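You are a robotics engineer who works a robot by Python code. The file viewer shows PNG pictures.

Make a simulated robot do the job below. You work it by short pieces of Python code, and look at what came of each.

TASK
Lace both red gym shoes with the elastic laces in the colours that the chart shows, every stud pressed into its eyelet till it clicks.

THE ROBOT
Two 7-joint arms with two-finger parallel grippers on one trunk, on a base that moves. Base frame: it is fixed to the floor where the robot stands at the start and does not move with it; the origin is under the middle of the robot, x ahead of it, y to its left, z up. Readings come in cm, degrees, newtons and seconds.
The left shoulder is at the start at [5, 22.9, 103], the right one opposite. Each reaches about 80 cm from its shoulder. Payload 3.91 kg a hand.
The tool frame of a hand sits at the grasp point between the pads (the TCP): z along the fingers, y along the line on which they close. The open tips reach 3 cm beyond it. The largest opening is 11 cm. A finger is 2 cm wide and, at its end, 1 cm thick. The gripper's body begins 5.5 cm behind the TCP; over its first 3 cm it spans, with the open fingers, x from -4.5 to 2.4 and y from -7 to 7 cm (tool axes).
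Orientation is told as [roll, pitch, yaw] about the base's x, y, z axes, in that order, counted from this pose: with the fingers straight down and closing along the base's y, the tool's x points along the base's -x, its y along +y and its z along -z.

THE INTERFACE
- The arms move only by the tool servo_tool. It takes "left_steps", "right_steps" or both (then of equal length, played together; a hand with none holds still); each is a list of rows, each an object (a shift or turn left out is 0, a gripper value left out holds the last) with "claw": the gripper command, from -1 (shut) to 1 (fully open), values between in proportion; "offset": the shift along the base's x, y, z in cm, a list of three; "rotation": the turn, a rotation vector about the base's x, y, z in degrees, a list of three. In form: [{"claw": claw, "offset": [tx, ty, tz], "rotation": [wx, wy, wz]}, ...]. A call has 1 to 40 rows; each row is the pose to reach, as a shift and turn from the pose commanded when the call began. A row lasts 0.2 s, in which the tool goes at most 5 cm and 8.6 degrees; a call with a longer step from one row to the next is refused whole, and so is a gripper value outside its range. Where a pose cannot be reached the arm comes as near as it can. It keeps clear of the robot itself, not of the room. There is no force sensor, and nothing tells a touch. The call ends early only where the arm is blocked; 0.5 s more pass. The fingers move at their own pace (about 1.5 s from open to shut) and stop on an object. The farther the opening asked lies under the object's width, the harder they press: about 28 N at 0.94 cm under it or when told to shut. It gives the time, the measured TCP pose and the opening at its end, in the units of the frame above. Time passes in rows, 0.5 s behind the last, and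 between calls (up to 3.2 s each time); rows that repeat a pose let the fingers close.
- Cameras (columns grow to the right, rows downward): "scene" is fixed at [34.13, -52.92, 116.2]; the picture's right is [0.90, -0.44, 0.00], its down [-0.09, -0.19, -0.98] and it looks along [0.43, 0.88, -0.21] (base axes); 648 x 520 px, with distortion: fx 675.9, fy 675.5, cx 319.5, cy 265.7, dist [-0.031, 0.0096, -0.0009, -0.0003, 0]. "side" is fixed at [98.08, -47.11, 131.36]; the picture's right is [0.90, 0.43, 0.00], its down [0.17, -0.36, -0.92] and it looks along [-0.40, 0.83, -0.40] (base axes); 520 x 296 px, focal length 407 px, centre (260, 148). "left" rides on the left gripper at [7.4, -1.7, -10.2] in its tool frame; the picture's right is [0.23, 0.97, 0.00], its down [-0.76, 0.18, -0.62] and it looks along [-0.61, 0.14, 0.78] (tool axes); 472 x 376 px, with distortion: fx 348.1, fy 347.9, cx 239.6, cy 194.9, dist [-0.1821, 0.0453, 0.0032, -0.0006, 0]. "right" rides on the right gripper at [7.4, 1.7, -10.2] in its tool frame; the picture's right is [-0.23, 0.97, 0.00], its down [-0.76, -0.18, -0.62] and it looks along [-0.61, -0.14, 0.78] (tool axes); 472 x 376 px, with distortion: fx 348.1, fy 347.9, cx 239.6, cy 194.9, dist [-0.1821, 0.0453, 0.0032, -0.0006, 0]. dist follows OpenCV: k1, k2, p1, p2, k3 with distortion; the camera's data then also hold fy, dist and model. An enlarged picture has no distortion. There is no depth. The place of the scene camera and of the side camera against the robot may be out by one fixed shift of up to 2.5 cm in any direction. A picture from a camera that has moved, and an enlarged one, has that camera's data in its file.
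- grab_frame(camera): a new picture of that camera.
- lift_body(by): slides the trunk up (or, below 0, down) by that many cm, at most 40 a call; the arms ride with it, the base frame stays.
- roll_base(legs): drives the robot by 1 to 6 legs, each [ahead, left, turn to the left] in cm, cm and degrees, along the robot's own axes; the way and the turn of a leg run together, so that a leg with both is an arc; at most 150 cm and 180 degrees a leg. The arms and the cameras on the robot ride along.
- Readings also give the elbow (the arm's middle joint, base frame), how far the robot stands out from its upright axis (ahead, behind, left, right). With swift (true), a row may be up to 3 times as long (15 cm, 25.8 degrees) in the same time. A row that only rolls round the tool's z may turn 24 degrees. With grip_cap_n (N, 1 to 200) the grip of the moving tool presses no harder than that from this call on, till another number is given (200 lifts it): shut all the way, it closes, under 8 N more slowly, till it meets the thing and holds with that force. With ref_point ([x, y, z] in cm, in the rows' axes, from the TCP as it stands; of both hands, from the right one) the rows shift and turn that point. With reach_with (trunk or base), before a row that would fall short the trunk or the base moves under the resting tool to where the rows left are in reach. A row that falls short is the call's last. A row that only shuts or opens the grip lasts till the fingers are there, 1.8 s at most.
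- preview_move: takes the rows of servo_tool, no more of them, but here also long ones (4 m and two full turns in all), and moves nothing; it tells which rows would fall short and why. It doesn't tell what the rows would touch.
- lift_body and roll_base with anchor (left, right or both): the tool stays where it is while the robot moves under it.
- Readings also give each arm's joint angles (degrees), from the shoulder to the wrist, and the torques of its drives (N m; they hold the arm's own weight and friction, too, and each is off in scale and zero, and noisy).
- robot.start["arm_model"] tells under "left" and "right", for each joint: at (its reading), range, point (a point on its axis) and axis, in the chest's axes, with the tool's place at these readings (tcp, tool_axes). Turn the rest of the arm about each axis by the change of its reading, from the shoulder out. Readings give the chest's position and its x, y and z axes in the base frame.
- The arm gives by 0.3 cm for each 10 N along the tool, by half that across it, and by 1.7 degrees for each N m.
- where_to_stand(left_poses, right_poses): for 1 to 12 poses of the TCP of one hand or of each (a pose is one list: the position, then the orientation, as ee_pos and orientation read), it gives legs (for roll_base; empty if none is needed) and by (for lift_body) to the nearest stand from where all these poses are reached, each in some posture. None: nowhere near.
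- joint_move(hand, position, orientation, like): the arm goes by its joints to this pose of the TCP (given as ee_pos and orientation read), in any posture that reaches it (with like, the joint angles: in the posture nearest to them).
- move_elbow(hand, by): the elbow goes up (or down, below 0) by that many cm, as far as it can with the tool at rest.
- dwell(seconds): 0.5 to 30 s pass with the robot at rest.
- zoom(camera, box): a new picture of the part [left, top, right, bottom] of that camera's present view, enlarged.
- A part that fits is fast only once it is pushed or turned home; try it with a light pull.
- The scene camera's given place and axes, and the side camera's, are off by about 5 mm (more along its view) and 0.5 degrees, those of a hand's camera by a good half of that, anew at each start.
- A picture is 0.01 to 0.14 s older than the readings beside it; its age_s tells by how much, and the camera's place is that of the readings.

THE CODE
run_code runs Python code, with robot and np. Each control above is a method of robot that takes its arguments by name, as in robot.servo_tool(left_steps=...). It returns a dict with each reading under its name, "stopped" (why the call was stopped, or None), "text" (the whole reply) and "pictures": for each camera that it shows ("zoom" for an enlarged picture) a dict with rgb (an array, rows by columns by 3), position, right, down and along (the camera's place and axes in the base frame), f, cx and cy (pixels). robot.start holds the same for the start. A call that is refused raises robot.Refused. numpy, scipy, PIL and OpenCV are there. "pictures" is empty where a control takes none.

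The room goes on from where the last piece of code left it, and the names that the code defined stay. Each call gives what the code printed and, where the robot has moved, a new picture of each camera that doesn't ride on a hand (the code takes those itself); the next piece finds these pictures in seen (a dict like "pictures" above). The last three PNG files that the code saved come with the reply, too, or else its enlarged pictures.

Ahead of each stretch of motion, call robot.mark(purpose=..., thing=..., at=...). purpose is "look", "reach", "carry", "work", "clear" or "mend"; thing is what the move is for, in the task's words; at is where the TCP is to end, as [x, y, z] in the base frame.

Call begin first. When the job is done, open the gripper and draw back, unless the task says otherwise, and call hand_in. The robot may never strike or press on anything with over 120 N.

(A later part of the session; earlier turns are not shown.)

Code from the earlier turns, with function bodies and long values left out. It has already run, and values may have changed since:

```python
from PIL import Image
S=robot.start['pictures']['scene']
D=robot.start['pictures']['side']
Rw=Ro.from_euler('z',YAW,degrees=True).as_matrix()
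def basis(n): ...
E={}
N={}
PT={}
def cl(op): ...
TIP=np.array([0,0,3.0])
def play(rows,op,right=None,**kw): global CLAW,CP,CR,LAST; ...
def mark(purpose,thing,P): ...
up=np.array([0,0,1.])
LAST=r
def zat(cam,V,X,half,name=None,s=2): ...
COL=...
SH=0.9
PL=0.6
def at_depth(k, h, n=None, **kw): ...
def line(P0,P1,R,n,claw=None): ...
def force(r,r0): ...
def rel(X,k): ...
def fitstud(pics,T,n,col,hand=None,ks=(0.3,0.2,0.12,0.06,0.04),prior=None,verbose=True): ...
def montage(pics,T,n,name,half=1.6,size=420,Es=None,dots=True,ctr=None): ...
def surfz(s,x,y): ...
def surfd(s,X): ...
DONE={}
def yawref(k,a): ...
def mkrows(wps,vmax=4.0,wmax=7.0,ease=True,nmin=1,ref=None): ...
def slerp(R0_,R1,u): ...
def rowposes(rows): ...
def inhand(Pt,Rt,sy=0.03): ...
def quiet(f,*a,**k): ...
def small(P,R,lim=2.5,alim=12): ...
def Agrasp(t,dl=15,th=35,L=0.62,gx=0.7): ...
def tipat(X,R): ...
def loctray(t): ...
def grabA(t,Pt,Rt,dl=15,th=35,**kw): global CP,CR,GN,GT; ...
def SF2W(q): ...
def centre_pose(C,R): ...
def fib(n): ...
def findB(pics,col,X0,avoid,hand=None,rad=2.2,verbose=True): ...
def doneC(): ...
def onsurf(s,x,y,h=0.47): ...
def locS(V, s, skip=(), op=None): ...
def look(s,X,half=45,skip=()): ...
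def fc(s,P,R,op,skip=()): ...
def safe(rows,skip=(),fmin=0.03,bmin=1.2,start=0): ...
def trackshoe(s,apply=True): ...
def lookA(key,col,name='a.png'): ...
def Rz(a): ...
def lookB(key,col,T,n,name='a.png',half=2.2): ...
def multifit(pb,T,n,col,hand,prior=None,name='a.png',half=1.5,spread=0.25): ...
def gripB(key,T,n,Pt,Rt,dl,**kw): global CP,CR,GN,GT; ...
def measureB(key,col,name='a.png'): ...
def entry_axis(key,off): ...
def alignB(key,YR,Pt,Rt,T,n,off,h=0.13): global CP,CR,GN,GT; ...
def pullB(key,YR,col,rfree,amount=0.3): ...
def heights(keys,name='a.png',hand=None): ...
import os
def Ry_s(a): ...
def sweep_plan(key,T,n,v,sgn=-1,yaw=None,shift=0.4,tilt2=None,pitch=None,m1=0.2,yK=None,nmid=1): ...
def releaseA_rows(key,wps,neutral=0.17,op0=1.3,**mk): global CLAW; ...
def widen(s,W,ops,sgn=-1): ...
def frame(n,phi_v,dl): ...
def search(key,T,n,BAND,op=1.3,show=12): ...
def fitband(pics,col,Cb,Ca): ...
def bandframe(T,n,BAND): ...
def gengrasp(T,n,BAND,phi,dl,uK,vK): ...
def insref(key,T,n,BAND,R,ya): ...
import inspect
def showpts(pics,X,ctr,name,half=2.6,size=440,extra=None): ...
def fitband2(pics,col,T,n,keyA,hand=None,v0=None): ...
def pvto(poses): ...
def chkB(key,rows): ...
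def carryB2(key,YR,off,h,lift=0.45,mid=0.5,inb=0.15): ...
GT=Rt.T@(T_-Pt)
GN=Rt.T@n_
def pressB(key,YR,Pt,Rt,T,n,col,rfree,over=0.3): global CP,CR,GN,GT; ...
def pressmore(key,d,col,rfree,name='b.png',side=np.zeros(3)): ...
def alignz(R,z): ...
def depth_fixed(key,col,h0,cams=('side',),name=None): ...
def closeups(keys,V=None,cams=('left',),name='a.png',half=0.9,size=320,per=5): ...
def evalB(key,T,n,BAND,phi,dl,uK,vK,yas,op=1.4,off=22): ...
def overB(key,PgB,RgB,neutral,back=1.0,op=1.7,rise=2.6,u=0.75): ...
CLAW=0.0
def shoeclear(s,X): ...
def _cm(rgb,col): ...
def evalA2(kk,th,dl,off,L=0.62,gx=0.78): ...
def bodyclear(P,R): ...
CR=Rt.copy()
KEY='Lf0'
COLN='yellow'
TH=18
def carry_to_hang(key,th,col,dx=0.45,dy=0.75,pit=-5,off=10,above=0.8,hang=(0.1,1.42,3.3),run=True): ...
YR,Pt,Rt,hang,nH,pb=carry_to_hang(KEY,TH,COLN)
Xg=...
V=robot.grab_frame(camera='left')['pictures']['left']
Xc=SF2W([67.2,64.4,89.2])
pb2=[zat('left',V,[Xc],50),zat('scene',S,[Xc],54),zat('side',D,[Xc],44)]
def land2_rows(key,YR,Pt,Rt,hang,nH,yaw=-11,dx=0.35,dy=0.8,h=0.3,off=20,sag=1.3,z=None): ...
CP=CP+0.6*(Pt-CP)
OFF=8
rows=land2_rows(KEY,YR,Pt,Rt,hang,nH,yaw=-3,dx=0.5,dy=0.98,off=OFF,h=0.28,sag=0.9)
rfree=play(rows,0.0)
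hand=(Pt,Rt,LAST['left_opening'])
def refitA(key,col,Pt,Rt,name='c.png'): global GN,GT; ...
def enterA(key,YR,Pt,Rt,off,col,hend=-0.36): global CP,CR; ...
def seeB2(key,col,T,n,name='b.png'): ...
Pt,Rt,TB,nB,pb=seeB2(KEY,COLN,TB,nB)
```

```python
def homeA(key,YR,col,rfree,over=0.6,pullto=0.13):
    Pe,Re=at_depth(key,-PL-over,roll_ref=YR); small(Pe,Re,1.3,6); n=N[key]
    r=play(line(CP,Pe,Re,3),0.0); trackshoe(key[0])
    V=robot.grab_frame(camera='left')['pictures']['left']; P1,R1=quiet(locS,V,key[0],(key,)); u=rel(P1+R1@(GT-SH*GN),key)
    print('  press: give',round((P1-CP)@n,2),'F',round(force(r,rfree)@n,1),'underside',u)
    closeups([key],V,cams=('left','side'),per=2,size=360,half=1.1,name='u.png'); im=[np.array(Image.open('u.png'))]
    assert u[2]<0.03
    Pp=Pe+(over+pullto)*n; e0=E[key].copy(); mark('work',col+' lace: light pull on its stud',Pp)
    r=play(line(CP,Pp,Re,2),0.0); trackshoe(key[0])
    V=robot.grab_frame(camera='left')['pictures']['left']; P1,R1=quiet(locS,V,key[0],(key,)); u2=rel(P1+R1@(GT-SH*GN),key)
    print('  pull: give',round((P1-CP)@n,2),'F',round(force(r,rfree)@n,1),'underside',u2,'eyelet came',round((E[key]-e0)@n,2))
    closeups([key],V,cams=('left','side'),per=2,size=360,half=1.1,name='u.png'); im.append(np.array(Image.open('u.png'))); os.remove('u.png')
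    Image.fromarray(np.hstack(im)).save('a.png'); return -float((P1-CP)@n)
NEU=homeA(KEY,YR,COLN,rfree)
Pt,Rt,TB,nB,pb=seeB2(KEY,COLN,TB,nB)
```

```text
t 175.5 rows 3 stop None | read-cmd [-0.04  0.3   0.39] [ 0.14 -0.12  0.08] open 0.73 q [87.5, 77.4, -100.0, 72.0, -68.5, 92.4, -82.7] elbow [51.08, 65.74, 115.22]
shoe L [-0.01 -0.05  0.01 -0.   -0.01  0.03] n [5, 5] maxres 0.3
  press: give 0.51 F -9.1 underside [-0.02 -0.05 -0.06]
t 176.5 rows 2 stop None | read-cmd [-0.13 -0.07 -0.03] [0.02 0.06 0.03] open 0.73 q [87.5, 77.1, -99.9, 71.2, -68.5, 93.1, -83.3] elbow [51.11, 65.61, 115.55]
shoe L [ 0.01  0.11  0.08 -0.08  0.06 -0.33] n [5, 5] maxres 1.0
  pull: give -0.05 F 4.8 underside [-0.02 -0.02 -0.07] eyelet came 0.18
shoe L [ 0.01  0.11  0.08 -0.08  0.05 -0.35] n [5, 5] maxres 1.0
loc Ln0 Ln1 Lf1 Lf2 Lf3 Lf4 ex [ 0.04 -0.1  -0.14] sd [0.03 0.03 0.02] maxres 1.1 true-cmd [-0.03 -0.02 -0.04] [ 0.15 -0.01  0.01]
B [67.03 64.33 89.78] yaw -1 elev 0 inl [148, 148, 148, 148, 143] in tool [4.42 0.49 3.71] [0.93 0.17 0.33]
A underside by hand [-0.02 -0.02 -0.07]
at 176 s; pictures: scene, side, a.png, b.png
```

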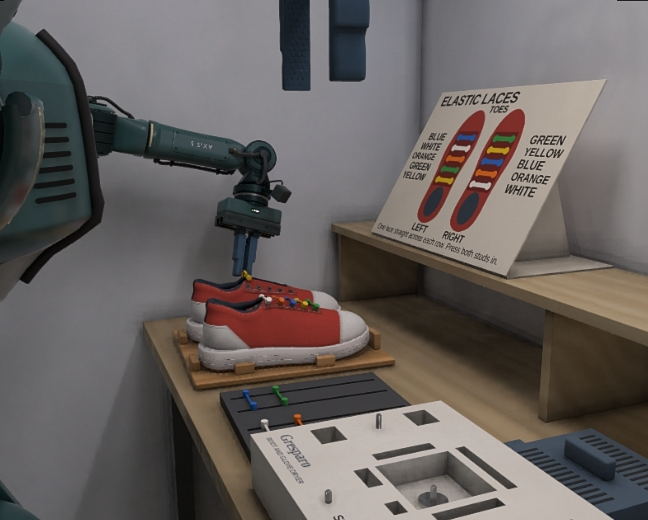

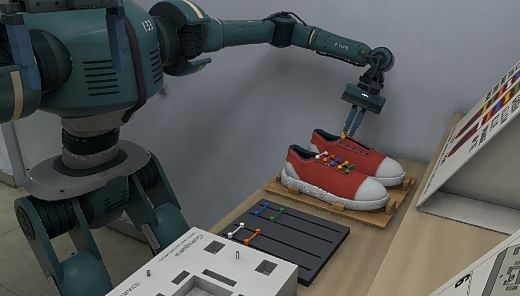

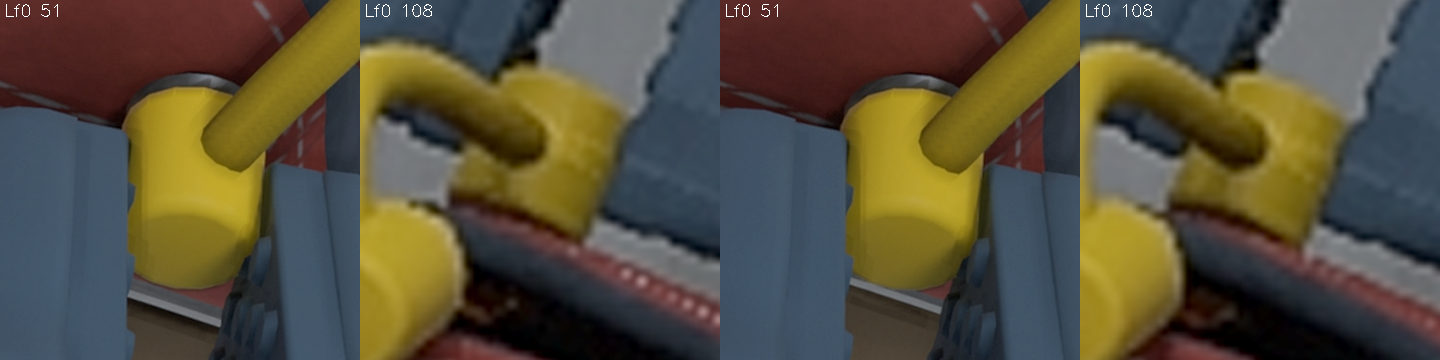

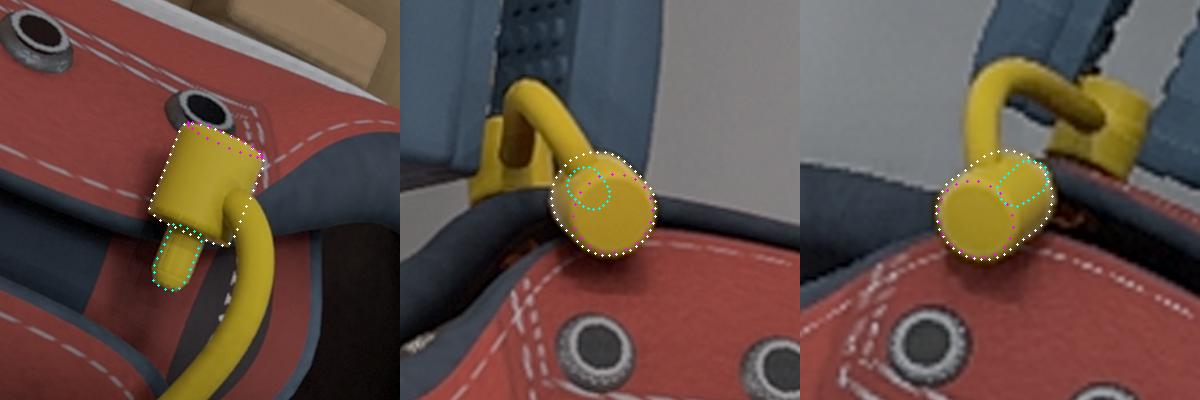

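```python
DONE[KEY]=COLN
BAND=fitband2(pb,COLN,TB,nB,KEY,(Pt,Rt,0.74),v0=up); print(Rw.T@bandframe(TB,nB,BAND)[0]); showpts(pb,BAND,TB,'a.png',half=2,size=400)
for phi,dl,uK,vK in ((0,66,-0.68,0.0),(-12,66,-0.68,0.0),(-20,66,-0.68,0.0),(-12,58,-0.68,0.0)):
    P,R=evalB('Ln0',TB,nB,BAND,phi,dl,uK,vK,(-10,0,10),off=24); print('   ',bodyclear(P,R))
gt=R.T@(TB-P); gn=R.T@nB
for off in (15,20,25,30):
    P1,R1=at_depth('Ln0',0.12,n=entry_axis('Ln0',off),gt=gt,gn=gn); print(off,np.linalg.norm(P1+R1@(gt-0.45*gn)-E[KEY]-0.39*N[KEY]).round(2))
```

```text
[(np.float64(-0.395), 24), (np.float64(-0.395), 23), (np.float64(-0.395), 23), (np.float64(-0.126), -53), (np.float64(-0.125), -45)] [ 0.41 -0.47 -0.01  0.45 -0.28]
[-0.4   0.01  0.91]
phi 0 dl 66 -0.68 0.0 lean [-23.6 -24.4] x [ 0.1 -0.9 -0.4] L 0.6 band 0.39 0.7 clear [-0.22, 0.34, 2.63, 126.88] [-0.1, 0.34, 2.61, 127.12]
     ya -10 lean [10.8  9.7] [34.3  5.2] [0.27, 0.33, 3.52, 126.67] 3.53 body 5.6 wall 4.3 [ 76.  83. -87.  80. -55.  85. -90.]
     ya 0 lean [9.5 0.5] [33.  -4.8] [0.27, 0.45, 3.47, 126.56] 3.47 body 4.5 wall 4.6 [ 50.  88. -61.  88. -56.  76. -85.]
     ya 10 lean [ 7.4 -8.4] [ 30.5 -14.2] [0.28, 0.57, 3.4, 126.49] 3.4 body 4.3 wall 5.3 [ 42.  95. -58.  95. -54.  62. -82.]
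    {'R': 4.3, 'L': 5.2, 'Rbox': 8.9, 'Lbox': 4.1, 'wall': 21.2, 'shelf': 22.2, 'dryer': 37.5}
phi -12 dl 66 -0.68 0.0 lean [-23.9 -12.4] x [ 0.1 -0.9 -0.4] L 0.6 band 0.28 0.59 clear [0.02, 0.49, 2.64, 126.93] [0.09, 0.48, 2.62, 127.13]
     ya -10 lean [11.2 20.9] [33.9 17.4] [0.27, 0.27, 3.51, 126.86] 3.53 body 5.7 wall 4.7 [  88.   75. -103.   70.  -52.   94.  -98.]
     ya 0 lean [11.  11.6] [34.3  7.2] [0.27, 0.33, 3.52, 126.7] 3.54 body 5.8 wall 4.3 [ 79.  82. -90.  78. -55.  87. -91.]
     ya 10 lean [9.9 2.4] [33.4 -2.8] [0.27, 0.42, 3.49, 126.58] 3.49 body 4.8 wall 4.5 [ 57.  87. -68.  86. -57.  78. -85.]
    {'R': 5.0, 'L': 6.6, 'Rbox': 10.3, 'Lbox': 5.6, 'wall': 21.3, 'shelf': 20.5, 'dryer': 37.4}
phi -20 dl 66 -0.68 0.0 lean [-24.   -4.4] x [ 0.  -0.9 -0.4] L 0.6 band 0.21 0.5 clear [0.19, 0.59, 2.65, 126.99] [0.22, 0.56, 2.62, 127.17]
     ya -10 lean [10.7 28.3] [32.5 25.5] [0.27, 0.25, 3.48, 127.01] 3.48 body 5.4 wall 5.3 [  92.   69. -111.   63.  -50.  100. -104.]
     ya 0 lean [11.2 19. ] [34.1 15.4] [0.26, 0.28, 3.52, 126.82] 3.54 body 5.7 wall 4.6 [  87.   76. -101.   72.  -53.   93.  -96.]
     ya 10 lean [10.8  9.7] [34.3  5.2] [0.27, 0.33, 3.52, 126.67] 3.53 body 5.6 wall 4.3 [ 76.  83. -87.  80. -55.  85. -90.]
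    {'R': 5.2, 'L': 7.4, 'Rbox': 10.7, 'Lbox': 6.5, 'wall': 21.4, 'shelf': 19.3, 'dryer': 37.3}
phi -12 dl 58 -0.68 0.0 lean [-31.8 -12.7] x [ 0.1 -0.8 -0.5] L 0.62 band 0.3 0.6 clear [0.03, 0.31, 2.64, 126.85] [0.1, 0.31, 2.62, 127.06]
     ya -10 lean [ 3.2 20.6] [26.  16.2] [0.27, 0.29, 3.7, 126.61] 3.71 body 5.8 wall 7.5 [  90.   76. -102.   76.  -60.   93.  -92.]
     ya 0 lean [ 3.  12.1] [26.3  7.5] [0.27, 0.33, 3.71, 126.46] 3.73 body 5.5 wall 7.2 [ 81.  82. -91.  84. -63.  86. -85.]
     ya 10 lean [2.  3.7] [25.5 -1.1] [0.27, 0.42, 3.66, 126.36] 3.66 body 5.1 wall 7.3 [ 64.  87. -72.  91. -66.  79. -78.]
    {'R': 4.1, 'L': 7.8, 'Rbox': 7.7, 'Lbox': 6.3, 'wall': 22.8, 'shelf': 20.3, 'dryer': 35.4}
15 4.96
20 4.89
25 4.81
30 4.73
at 176 s; pictures: a.png
```

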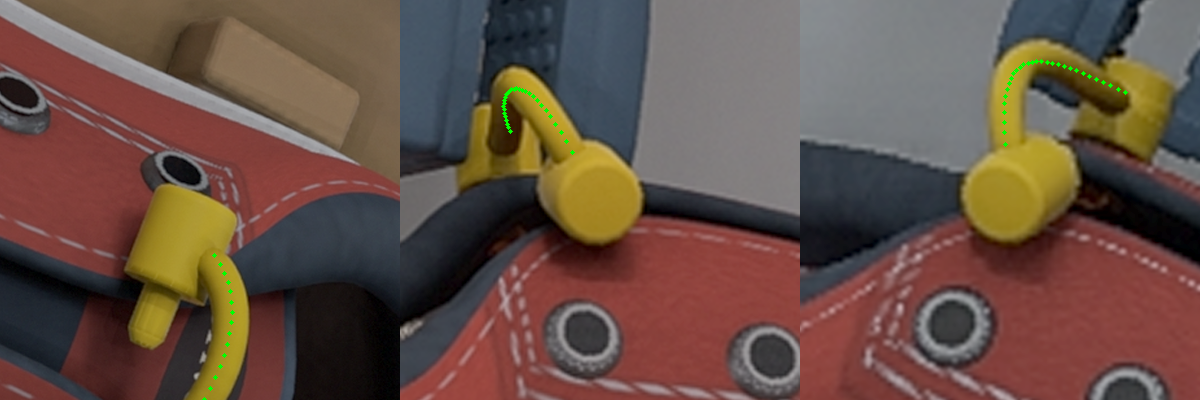

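```python
GB=(-15,64,-0.66,0.0); PgB,RgB=gengrasp(TB,nB,BAND,*GB); PgB=PgB-0.08*up
rows,op=overB(KEY,PgB,RgB,0.2,back=1.0,op=1.8)
mark('reach','yellow lace: its second stud',PgB); r=play(rows,op)
KEY='Ln0'
Pt,Rt,TB2,nB2,vB2,pb=lookB(KEY,COLN,TB,nB,half=2.0)
print(TB2-TB,nB2-nB)
```

```text
to band/free stud [0.09, 0.32, 0.58, 1.13, 1.2, 1.06, 0.84, 0.98, 1.1, 1.32, 1.29, 0.9, 0.66]
13 rows; least clearance finger-shoe, finger-studs, body-shoe, room [0.21 0.11 5.8  3.1 ] every row is in reach
t 179.7 rows 13 stop None | read-cmd [ 0.04 -0.02 -0.01] [-0.06  0.26  0.14] open 1.84 q [89.8, 80.0, -102.8, 119.3, -121.2, 90.8, -44.0] elbow [49.64, 66.25, 115.95]
shoe L [-0.02  0.03 -0.   -0.01  0.02 -0.28] n [5, 4] maxres 0.4
loc Ln0 Lf0 Ln1 Ln2 Ln3 Ln4 ex [ 0.11  0.01 -0.08] sd [0.03 0.03 0.03] maxres 1.2 true-cmd [0.09 0.02 0.09] [-0.09  0.13 -0.07]
B [67.01 64.24 89.68] yaw -3 elev 3 band [-0.46  0.07  0.89] inl 100 in tool [-0.28  0.12  3.71] [ 0.87  0.01 -0.49]
[-0.04 -0.09 -0.07] [-0.02  0.01  0.06]
at 180 s; pictures: scene, side, a.png
```

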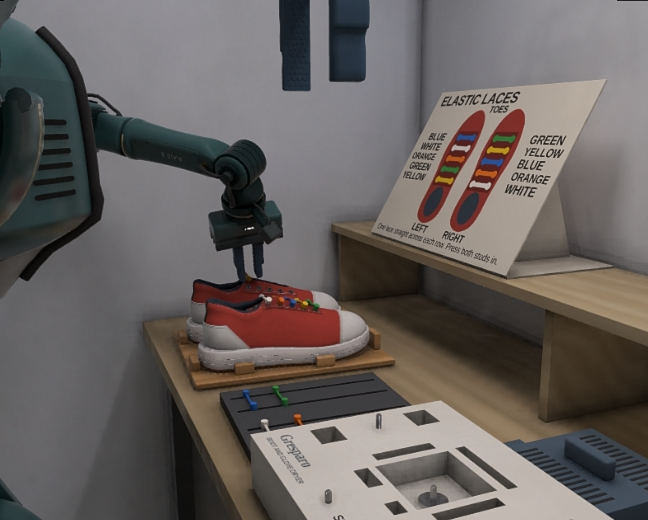

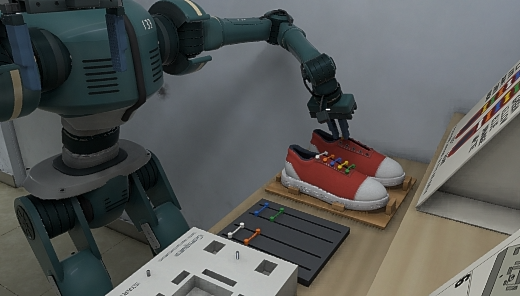

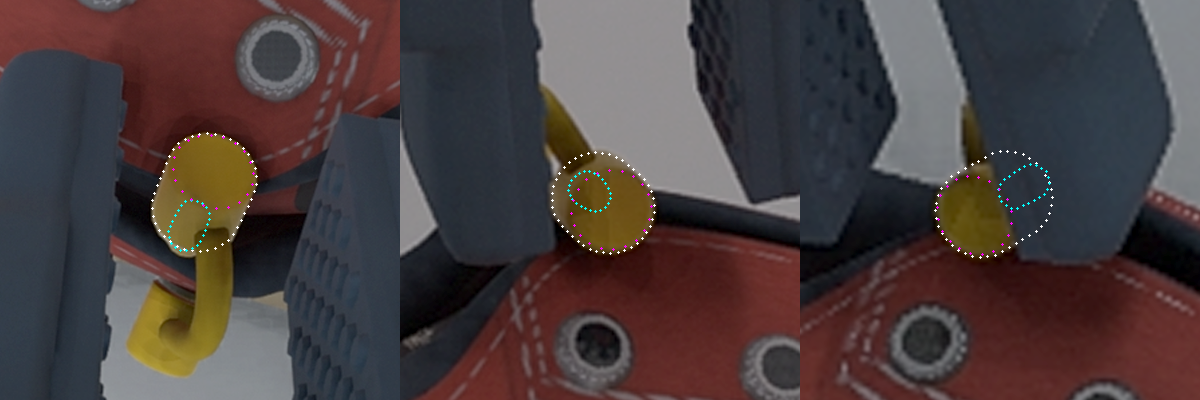

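```python
TB,nB=TB2,nB2
gripB(KEY,TB,nB,Pt,Rt,63,uK=0.23,vK=0.0,ybias=0.07)
V,Pt,Rt,pb,hand=look('L',TB-0.45*nB,45)
TB3,nB3=multifit(pb,Pt+Rt@GT,Rt@GN,COLN,hand,prior=inhand(Pt,Rt,0.06),spread=0.1); print(GT,GN)
CP=Pt.copy(); CR=Rt.copy()
YR=yawref(KEY,12)
wps,ref=carryB2(KEY,YR,24,0.24,lift=0.4,mid=0.55); rows,op=mkrows(wps,vmax=0.8,ref=ref); o=chkB(KEY,rows)
print(bodyclear(*rowposes(rows)[-1]),robot.preview_move(left_steps=rows)['text'])
```

```text
delta 61 -> 63 shift [0.14 0.07 0.99] contact 0.6 clear [0.04, 0.55, 2.67, 126.71]
t 181.2 rows 5 stop None | read-cmd [-0.13 -0.1  -0.  ] [ 0.06 -0.13 -0.15] open 0.75 q [88.8, 81.3, -102.9, 118.4, -120.6, 87.1, -45.6] elbow [48.77, 66.63, 116.02]
loc Ln1 Ln2 Ln3 Ln4 ex [-0.04  0.05 -0.07] sd [0.03 0.03 0.04] maxres 0.4 true-cmd [-0.07 -0.04 -0.02] [ 0.12 -0.16 -0.14]
B [66.99 64.37 89.58] yaw -2 elev 11 inl [21, 20, 20, 20, 19] in tool [-0.55  0.02  2.8 ] [ 0.83 -0.01 -0.56]
[-0.4  0.   2.7] [ 0.89 -0.   -0.45]
finger, pin-surf, pin-obst, head-surf, band
[[0.4  0.22 1.6  0.16 3.57]
 [0.59 0.33 1.56 0.35 3.74]
 [0.75 0.34 1.31 0.51 3.99]
 [0.9  0.35 0.96 0.67 4.3 ]
 [1.09 0.39 0.64 0.86 4.57]
 [1.18 0.42 0.44 0.93 4.72]
 [1.18 0.43 0.29 0.92 4.82]
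 [1.12 0.44 0.19 0.87 4.87]
 [1.06 0.43 0.19 0.81 4.89]]
{'R': 11.6, 'L': 4.7, 'Rbox': 10.9, 'Lbox': 4.8, 'wall': 5.9, 'shelf': 19.0, 'dryer': 49.7} every row is in reach
at 181 s; pictures: scene, side, a.png
```

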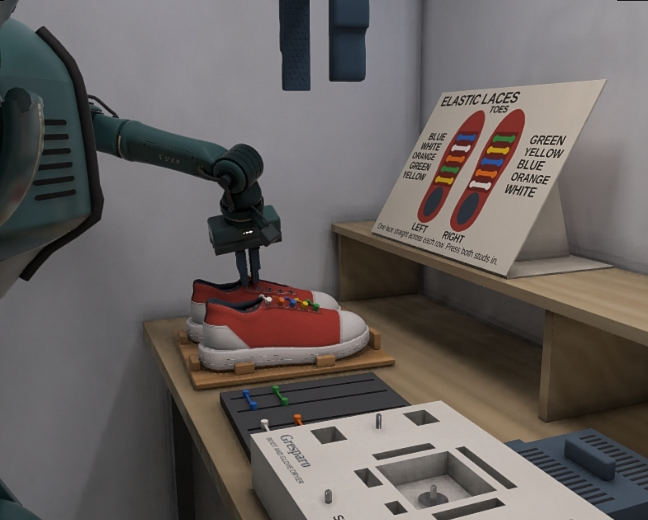

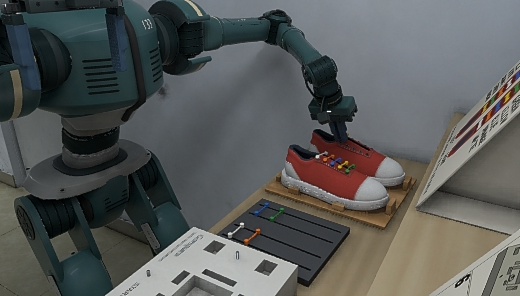

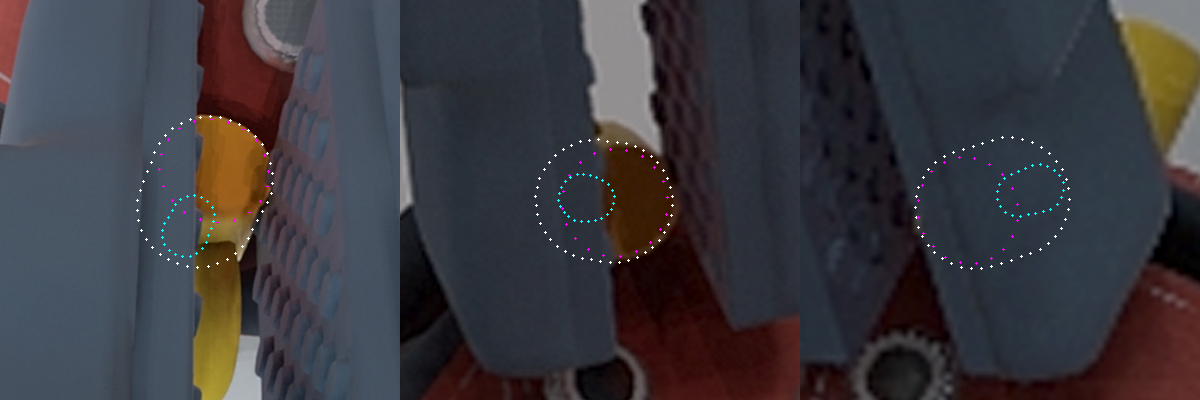

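```python
mark('carry','yellow lace: its second stud',wps[-1][0])
rfree=play(rows,op)
Pt,Rt,T_,n_,pb,e=measureB(KEY,COLN)
```

```text
t 183.5 rows 9 stop None | read-cmd [-0.1   0.07 -0.05] [ 0.04 -0.03  0.11] open 0.73 q [85.2, 90.3, -98.5, 92.1, -59.8, 70.1, -80.6] elbow [44.62, 68.21, 115.88]
shoe L [-0.02  0.03 -0.   -0.    0.02 -0.26] n [4, 4] maxres 0.3
loc Ln1 Ln2 Lf2 Ln3 Lf3 Ln4 Lf4 ex [ 0.05 -0.12 -0.06] sd [0.03 0.04 0.03] maxres 2.2 true-cmd [-0.01  0.1   0.08] [ 0.01 -0.03  0.28]
inl 68 in tool [-0.45  0.02  2.74] [ 0.93  0.03 -0.36] was [-0.4  0.   2.7] [ 0.89 -0.   -0.45] tip rel [0.01 0.38 0.1 ] axis [-37.6   9.6] eyelet [-54.8  18.2]
at 189 s; pictures: scene, side, a.png
```

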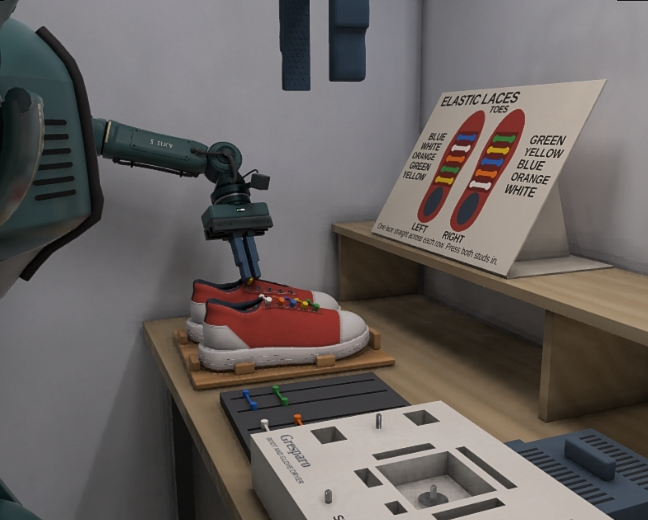

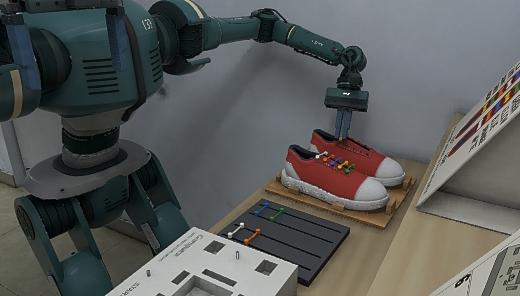

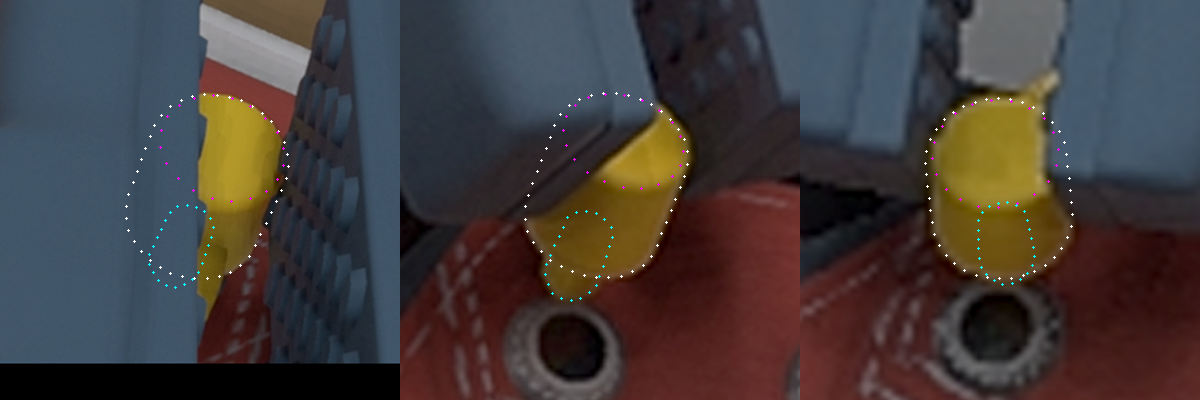

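```python
rfree=alignB(KEY,YR,Pt,Rt,T_,n_,off=21,h=0.14)
Pt,Rt,T_,n_,pb,e=measureB(KEY,COLN)
```

```text
band 4.74 -> 4.93 [1.01, 1.1, 3.37, 127.21] {'R': 11.3, 'L': 4.4, 'Rbox': 10.4, 'Lbox': 4.4, 'wall': 5.1, 'shelf': 19.0, 'dryer': 50.3}
t 192.6 rows 2 stop None | read-cmd [-0.    0.01 -0.13] [ 0.06  0.28 -0.51] open 0.73 q [84.3, 90.0, -99.0, 90.3, -56.0, 69.6, -82.8] elbow [44.93, 68.44, 115.83]
shoe L [-0.03  0.02 -0.    0.    0.02 -0.24] n [4, 4] maxres 0.3
loc Ln2 Ln3 Lf3 Ln4 Lf4 ex [ 0.04 -0.18 -0.07] sd [0.03 0.04 0.04] maxres 2.2 true-cmd [-0.01 -0.01 -0.01] [-0.07  0.09 -0.35]
inl 66 in tool [-0.45  0.02  2.74] [ 0.93  0.03 -0.36] was [-0.45  0.02  2.74] [ 0.93  0.03 -0.36] tip rel [-0.01 -0.02  0.14] axis [-34.4   9.8] eyelet [-54.8  18.3]
at 198 s; pictures: scene, side, a.png
```

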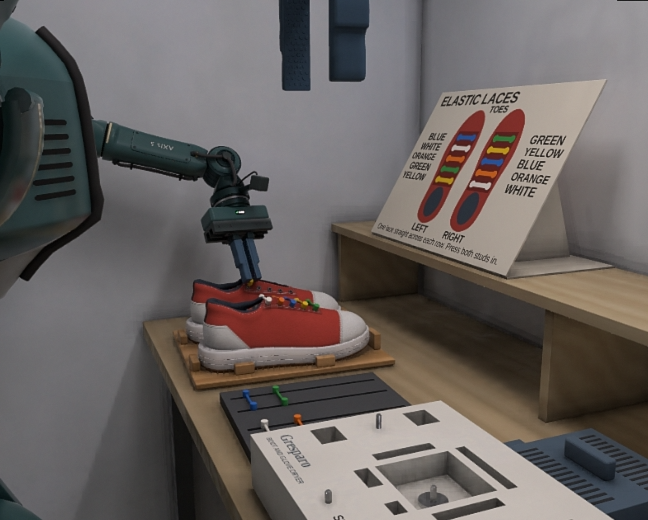

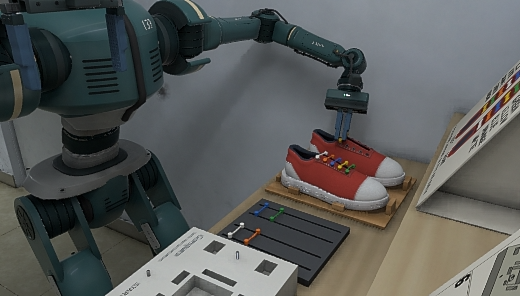

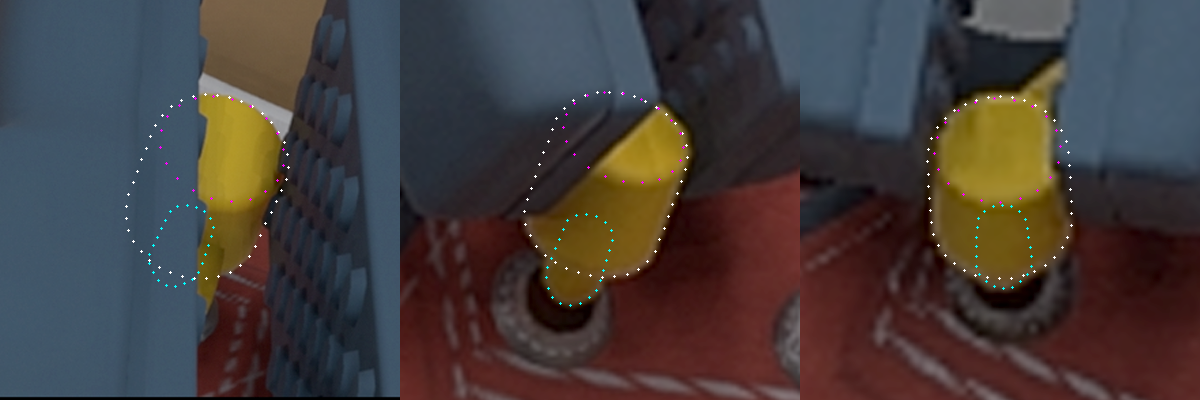

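```python
u,uh=pressB(KEY,YR,Pt,Rt,T_,n_,COLN,rfree,over=0.6)
```

```text
off 21.2 end clear [0.39, 0.55, 3.47, 126.46] {'R': 11.6, 'L': 4.8, 'Rbox': 11.2, 'Lbox': 4.3, 'wall': 12.7, 'shelf': 19.3, 'dryer': 44.8}
t 202.5 rows 6 stop None | read-cmd [ 0.02 -0.35  0.27] [-0.36  0.08 -0.2 ] open 0.73 q [84.6, 89.6, -96.0, 103.5, -83.5, 69.6, -59.7] elbow [44.78, 68.05, 116.09]
  press force [ 2.21  7.78 -5.9 ] -9.6
shoe L [-0.03  0.02 -0.    0.    0.01 -0.24] n [4, 4] maxres 0.3
loc Ln1 Ln2 Lf2 Ln3 Lf3 Ln4 Lf4 ex [-0.02 -0.05 -0.14] sd [0.03 0.03 0.03] maxres 2.0 true-cmd [ 0.05 -0.42  0.32] [-0.62 -0.05 -0.02]
  underside: outline [ 0.02  0.02 -0.05] inl 46 by hand [ 0.01  0.02 -0.05]
at 202 s; pictures: scene, side, b.png
```

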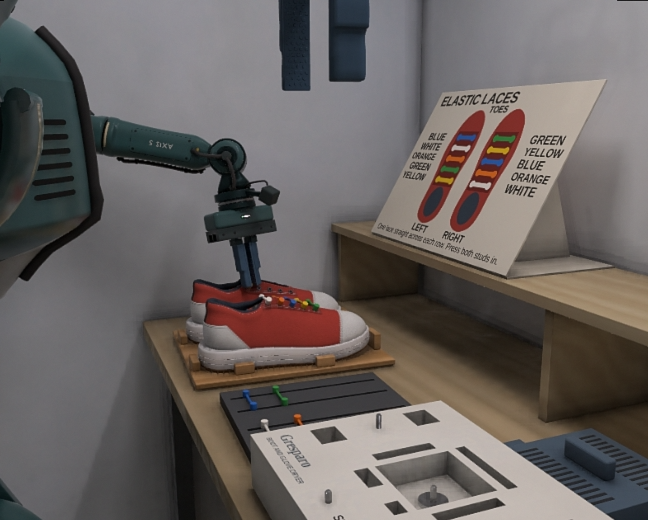

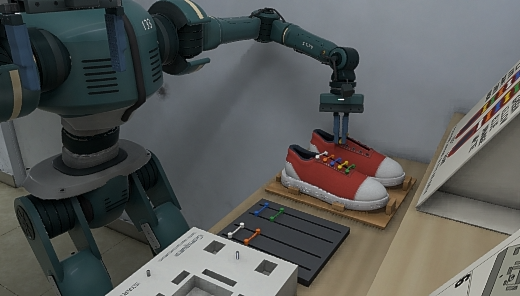

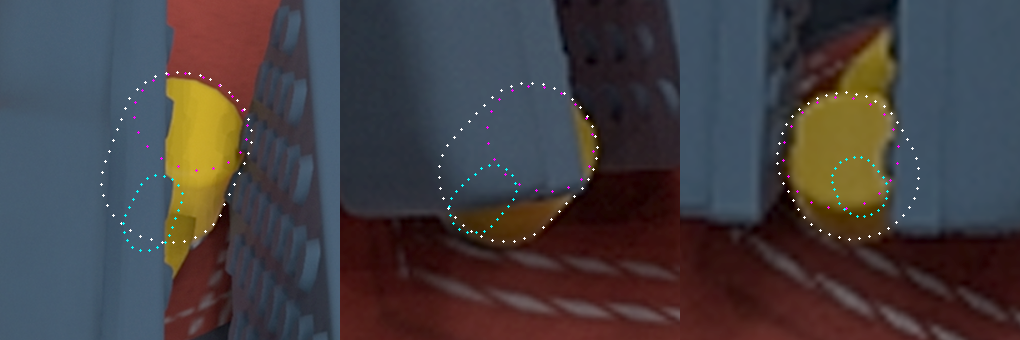

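```python
u,uh=pullB(KEY,YR,COLN,rfree,amount=0.13)
DONE[KEY]=COLN
for th in (-22,-28,-34):
    for dl in (22,26): evalA2('Lf1',th,dl,10,gx=0.76)
```

```text
t 203.2 rows 2 stop None | read-cmd [-0.13  0.11 -0.24] [0.1  0.35 0.17] open 0.73 q [84.6, 89.4, -95.7, 104.1, -84.3, 70.1, -58.3] elbow [45.08, 68.01, 116.03]
  pull force [1.73 0.06 1.79] 1.1
shoe L [-0.05 -0.05  0.    0.03 -0.03  0.09] n [4, 4] maxres 0.7
  eyelet came along by 0.08
loc Ln1 Ln2 Lf2 Ln3 Lf3 Ln4 Lf4 ex [ 0.09  0.06 -0.17] sd [0.03 0.03 0.03] maxres 1.8 true-cmd [-0.01  0.05 -0.08] [-0.03  0.17  0.07]
  underside: outline [ 0.02  0.01 -0.04] inl 44 by hand [ 0.01  0.01 -0.04]
Lf1 th -22 dl 22 [0.32, 0.51, 0.05, 0.76] -0.03 wall 3.4 L 7.5 shelf 15.1 lean [20.6  2.9] [  81.   80.  -90.   75.  -68.   85. -121.] 0.0 [ 49.  66. 114.]
Lf1 th -22 dl 26 [0.31, 0.51, 0.03, 0.74] -0.07 wall 4.8 L 7.0 shelf 15.6 lean [17.   1.1] [  79.   82.  -87.   79.  -73.   83. -117.] 0.0 [ 49.  67. 114.]
Lf1 th -28 dl 22 [0.32, 0.59, 0.16, 0.89] 0.12 wall 3.0 L 7.5 shelf 15.4 lean [21.7  0.7] [  78.   82.  -86.   75.  -68.   84. -127.] 0.0 [ 49.  67. 114.]
Lf1 th -28 dl 26 [0.31, 0.6, 0.11, 0.86] 0.08 wall 4.3 L 7.1 shelf 16.0 lean [18.2 -1.4] [  74.   83.  -82.   80.  -72.   81. -123.] 0.0 [ 48.  67. 114.]
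Lf1 th -34 dl 22 [0.32, 0.62, 0.28, 1.01] 0.28 wall 2.6 L 7.5 shelf 15.8 lean [22.9 -1.3] [  73.   83.  -81.   76.  -67.   82. -133.] 0.0 [ 48.  67. 114.]
Lf1 th -34 dl 26 [0.31, 0.68, 0.22, 0.98] 0.22 wall 3.8 L 7.2 shelf 16.2 lean [19.6 -3.7] [  68.   85.  -76.   81.  -71.   79. -129.] 0.0 [ 47.  67. 114.]
at 203 s; pictures: scene, side, a.png
```

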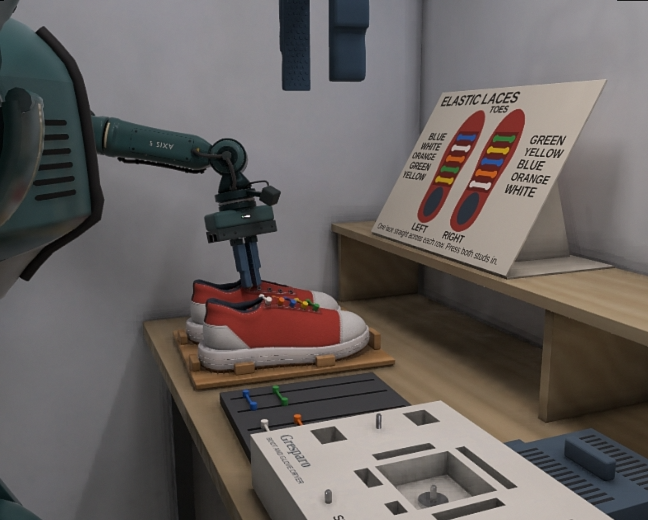

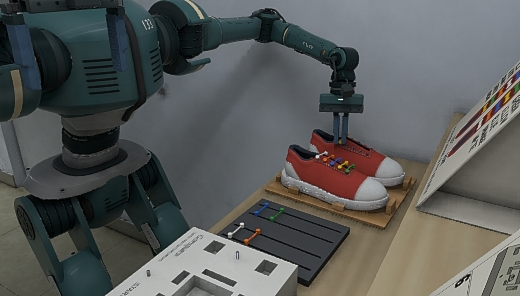

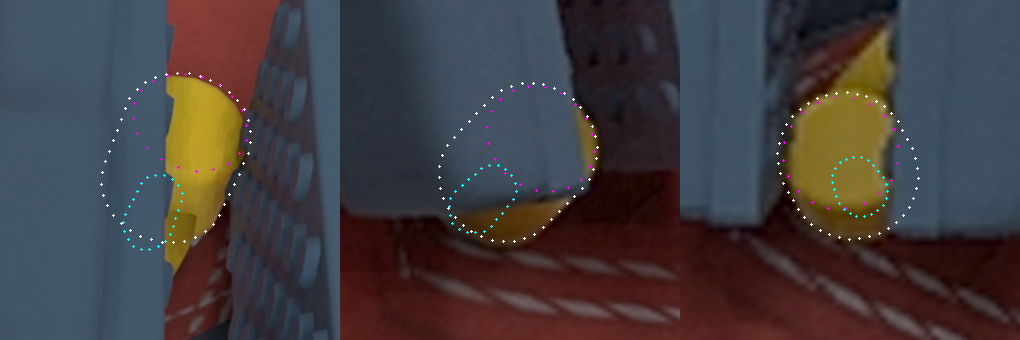

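```python
def to_tray(key,t,g,neutral=0.3,op0=1.25):
    global CLAW
    Pg,Rg,gt,gn=Agrasp(t,**g)
    n=N[key]; P0=CP-neutral*n; X0=P0+CR@TIP; X3=Pg+Rg@TIP
    X1=X0+0.9*n-1.0*CR[:,2]; wps=[(tipat(X1,CR),CR,op0+0.1)]
    ys=[49.5,41.5,max(X3[1]+4,0.5*(X3[1]+38))]; zs=[92.3,92.0,88.0]
    for y,z in zip(ys,zs):
        u=(X1[1]-y)/(X1[1]-X3[1]); R=slerp(CR,Rg,min(1,1.15*u)); wps.append((tipat(np.array([X1[0]+u*(X3[0]-X1[0]),y,z]),R),R,1.9))
    wps+=[(Pg+3.6*up+[0,0.7,0],Rg,1.9),(Pg+1.2*up,Rg,1.9)]
    off=[round(float(x),3) for x in P0-CP]
    pre=[dict(offset=off,rotation=[0,0,0],claw=-1.0),dict(offset=off,rotation=[0,0,0],claw=cl(op0))]
    c0=CP.copy(); CP[:]=P0; CLAW=op0
    rows,op=mkrows(wps,vmax=3.8); CP[:]=c0
    for r_ in rows: r_['offset']=[round(a+b,3) for a,b in zip(r_['offset'],off)]
    return pre+rows,op,(Pg,Rg)
def fetch(key,t,g,neutral=0.1):
    rows,op,(Pg,Rg)=to_tray(key,t,g,neutral); safe(rows,(key,)); safe(rows,(key,),fmin=0.9,start=4)
    mark('reach',COL[t[:3]]+' lace',Pg); play(rows,op)
    V,Pt,Rt,obs=loctray(t); assert any(o[1]==t for o in obs)
    trackshoe(key[0])
    closeups([k_ for k_ in DONE if k_[:2]=='Ln'],cams=('scene','side'),name='b.png',per=4,size=300)
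    pz=zat('left',V,[PT[t]-0.45*up],60); montage([pz],PT[t],up,'c.png',half=2,size=300)
    return Pt,Rt
G=dict(dl=25,th=-36,L=0.62,gx=0.77)
Pt,Rt=fetch('Ln0','t11f',G,0.1)
```

```text
16 rows; least clearance finger-shoe, finger-studs, body-shoe, room [ 0.41  0.43  4.6  13.3 ] every row is in reach
16 rows; least clearance finger-shoe, finger-studs, body-shoe, room [ 1.03  2.01  6.   14.1 ] every row is in reach
t 207.0 rows 16 stop None | read-cmd [ 0.01 -0.18  0.05] [ 0.01 -0.13  0.26] open 1.85 q [78.0, 37.9, -107.9, 121.8, -126.0, 95.2, -33.0] elbow [64.97, 50.94, 110.08]
['t11f', 't10f', 't11n']
loc: ex [-0.14  0.03 -0.01  0.02 -0.01  0.01] maxres 0.8 true-cmd [ 0.1  -0.05 -0.  ] [-0.05 -0.2   0.26]
shoe L [-0.06 -0.04 -0.01  0.02 -0.05  0.1 ] n [1, 4] maxres 0.3
at 207 s; pictures: scene, side, b.png, c.png
```

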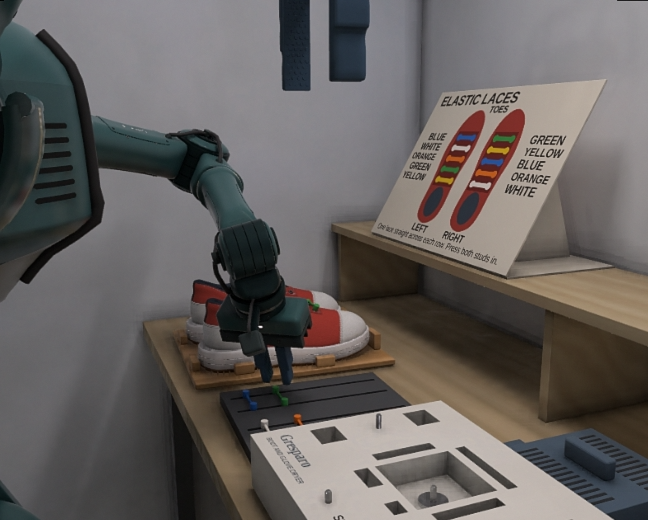

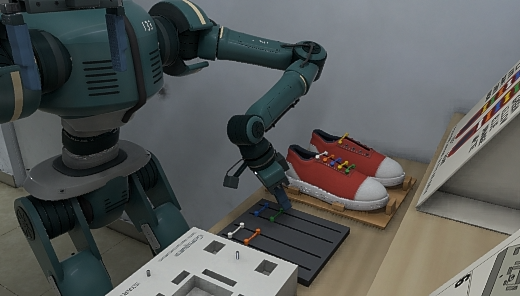

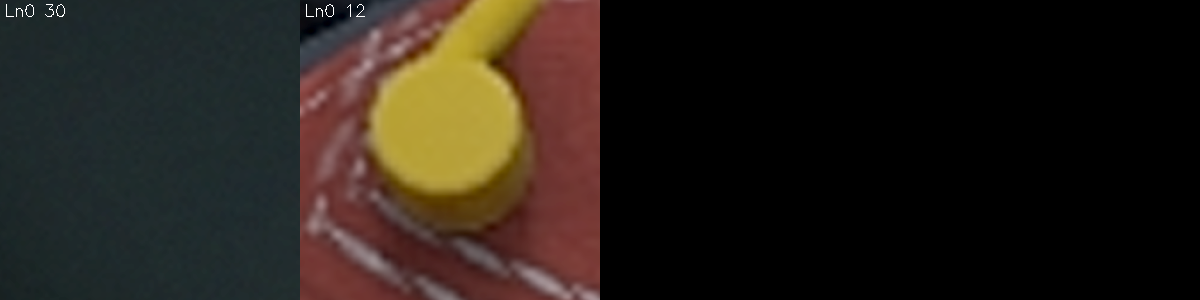

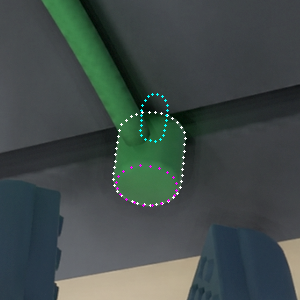

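```python
def carry_to_hang(key,th,col,dx=0.5,dy=0.98,pit=-7,off=10,above=0.7,hang=(0.0,1.3,3.42),turn=7,run=True):
    s=key[0]; YR=yawref(key,th); Ph,Rh=at_depth(key,0.35,n=entry_axis(key,off),roll_ref=YR); ref=GT-0.45*GN; C0=CP+CR@ref
    R4=Rz(turn)@Ry_s(pit)@Rh
    q=Rw.T@E[s+'n'+key[2]]; Bl=SF2W([q[0]+dx,q[1]+dy,float(surfz(s,np.array(q[0]+dx),np.array(q[1]+1.25)))+0.45])
    C4=Bl+Rw@np.array(hang)+[0,0,above]
    C2=np.array([0.7*C0[0]+0.3*C4[0],max(C0[1]+1.5,0.5*(C0[1]+33)),90.5]); C3=np.array([0.3*C0[0]+0.7*C4[0],39.5,95.6]); C35=C4+Rw@[0,-4.5,0]; C35[2]=max(C4[2]+0.9,94.6)
    Rs=[slerp(CR,R4,u) for u in (0.2,0.55,0.95)]
    wps=[(CP+2.5*up,CR,None)]+[(centre_pose(C,R),R,None) for C,R in zip((C2,C3,C35,C4),Rs+[R4])]
    rows,op=mkrows(wps,vmax=3.6,ref=ref); safe(rows)
    Bs=np.array([P+R@ref-Rw@np.array(hang) for P,R in rowposes(rows)]); ok=Bs[:,1]>25
    cb=np.array([min(shoeclear('R',b[None]),shoeclear('L',b[None]))-0.45 for b in Bs[ok]]); print('hanging stud over shoes',cb.round(1)); assert cb[:-1].min()>1.2
    if not run: return
    mark('carry',col+' lace',at_depth(key,-PL,roll_ref=YR)[0]); play(rows,0.0)
    trackshoe(s); Xc=C4+Rw@[0,-1,-2.2]
    V,Pt,Rt,pb,hand=look(s,Xc,95)
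    T,n,v=findB(pb,col,Xc-[0,0,1],doneC()+[Pt+Rt@ref],hand,rad=1.6); hg=(T-0.45*n)-(Pt+Rt@ref); print('hang',Rw.T@hg)
    montage(pb,T,n,'b.png',half=3,size=400,ctr=Xc)
    return YR,Pt,Rt,hg,n,pb
r=grabA('t11f',Pt,Rt,**G)
KEY='Lf1'; COLN='green'; TH=-36
assert np.linalg.norm(GT-Agrasp('t11f',**G)[2])<0.15
YR,Pt,Rt,hang,nH,pb=carry_to_hang(KEY,TH,COLN)
closeups(['Ln0'],cams=('scene','side'),name='c.png',per=2,size=300)
```

```text
t 208.3 rows 4 stop None | read-cmd [-0.1  -0.06 -0.03] [ 0.05  0.2  -0.22] open 0.72 q [76.8, 37.6, -108.9, 120.9, -127.5, 94.1, -33.2] elbow [65.0, 50.72, 109.56]
in hand [ 0.47 -0.02  2.42] [-0.42  0.   -0.91] plan [ 0.51 -0.    2.44] [-0.42  0.   -0.91] inl 18
12 rows; least clearance finger-shoe, finger-studs, body-shoe, room [1.06 3.13 6.   9.6 ] every row is in reach
hanging stud over shoes [-1.6 -0.2  2.2  4.6  6.5  8.   3.5  2.4  4.7  7.7  3.2  0.6]
Traceback (most recent call last):
  File "code178", line 22, in <module>
    YR,Pt,Rt,hang,nH,pb=carry_to_hang(KEY,TH,COLN)
                        ~~~~~~~~~~~~~^^^^^^^^^^^^^
  File "code178", line 11, in carry_to_hang
    cb=np.array([min(shoeclear('R',b[None]),shoeclear('L',b[None]))-0.45 for b in Bs[ok]]); print('hanging stud over shoes',cb.round(1)); assert cb[:-1].min()>1.2
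                                                                                                                                                 ^^^^^^^^^^^^^^^^^
AssertionError
at 208 s; pictures: scene, side, a.png
```

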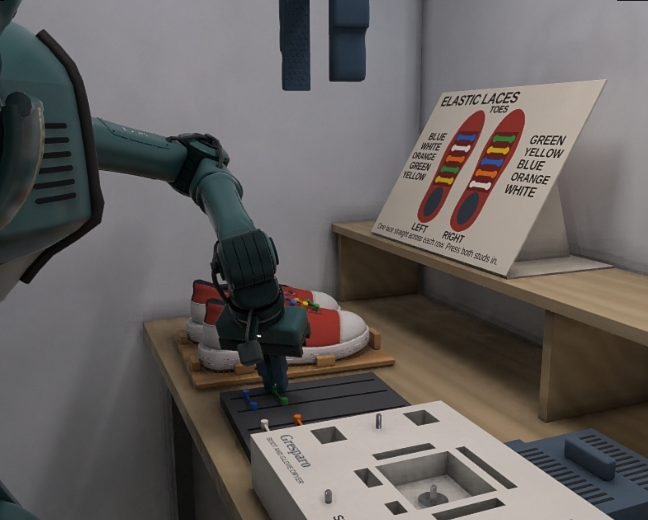

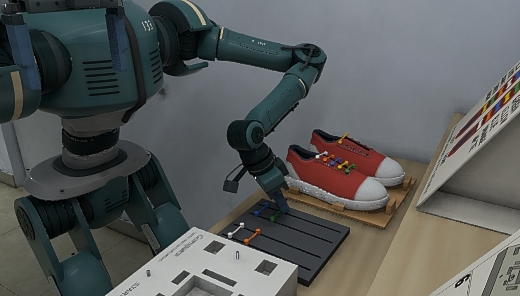

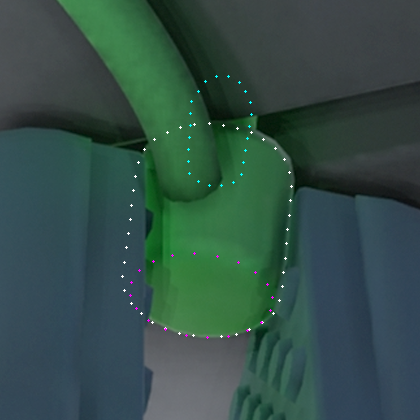

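```python
src=inspect.getsource(carry_to_hang).replace('ok=Bs[:,1]>25','ok=Bs[:,1]>31'); exec(src,globals())
YR,Pt,Rt,hang,nH,pb=carry_to_hang(KEY,TH,COLN)
closeups(['Ln0'],cams=('scene','side'),name='c.png',per=2,size=300)
```

```text
12 rows; least clearance finger-shoe, finger-studs, body-shoe, room [1.06 3.13 6.   9.6 ] every row is in reach
hanging stud over shoes [6.5 8.  3.5 2.4 4.7 7.7 3.2 0.6]
t 211.3 rows 12 stop None | read-cmd [-0.15 -0.05 -0.06] [ 0.38  0.25 -0.24] open 0.72 q [85.4, 90.1, -89.2, 98.0, -83.2, 74.0, -111.9] elbow [44.41, 68.29, 116.46]
shoe L [-0.06 -0.05 -0.01 -0.05  0.06  0.21] n [5, 5] maxres 1.1
loc Ln0 Lf0 Ln1 Lf1 Ln2 Ln3 Ln4 Lf4 ex [-0.07  0.01 -0.12] sd [0.03 0.04 0.03] maxres 2.2 true-cmd [-0.05 -0.1  -0.05] [ 0.3   0.25 -0.12]
B centre [68.77 64.4  89.88] axis [-0.41 -0.91  0.06] yaw(top to toe) -25 elev 4 band [0.03 0.05 1.  ] inl [160, 138, 72] over surf [0.8]
hang [-0.29 -1.1  -3.48]
at 212 s; pictures: scene, side, b.png, c.png
```

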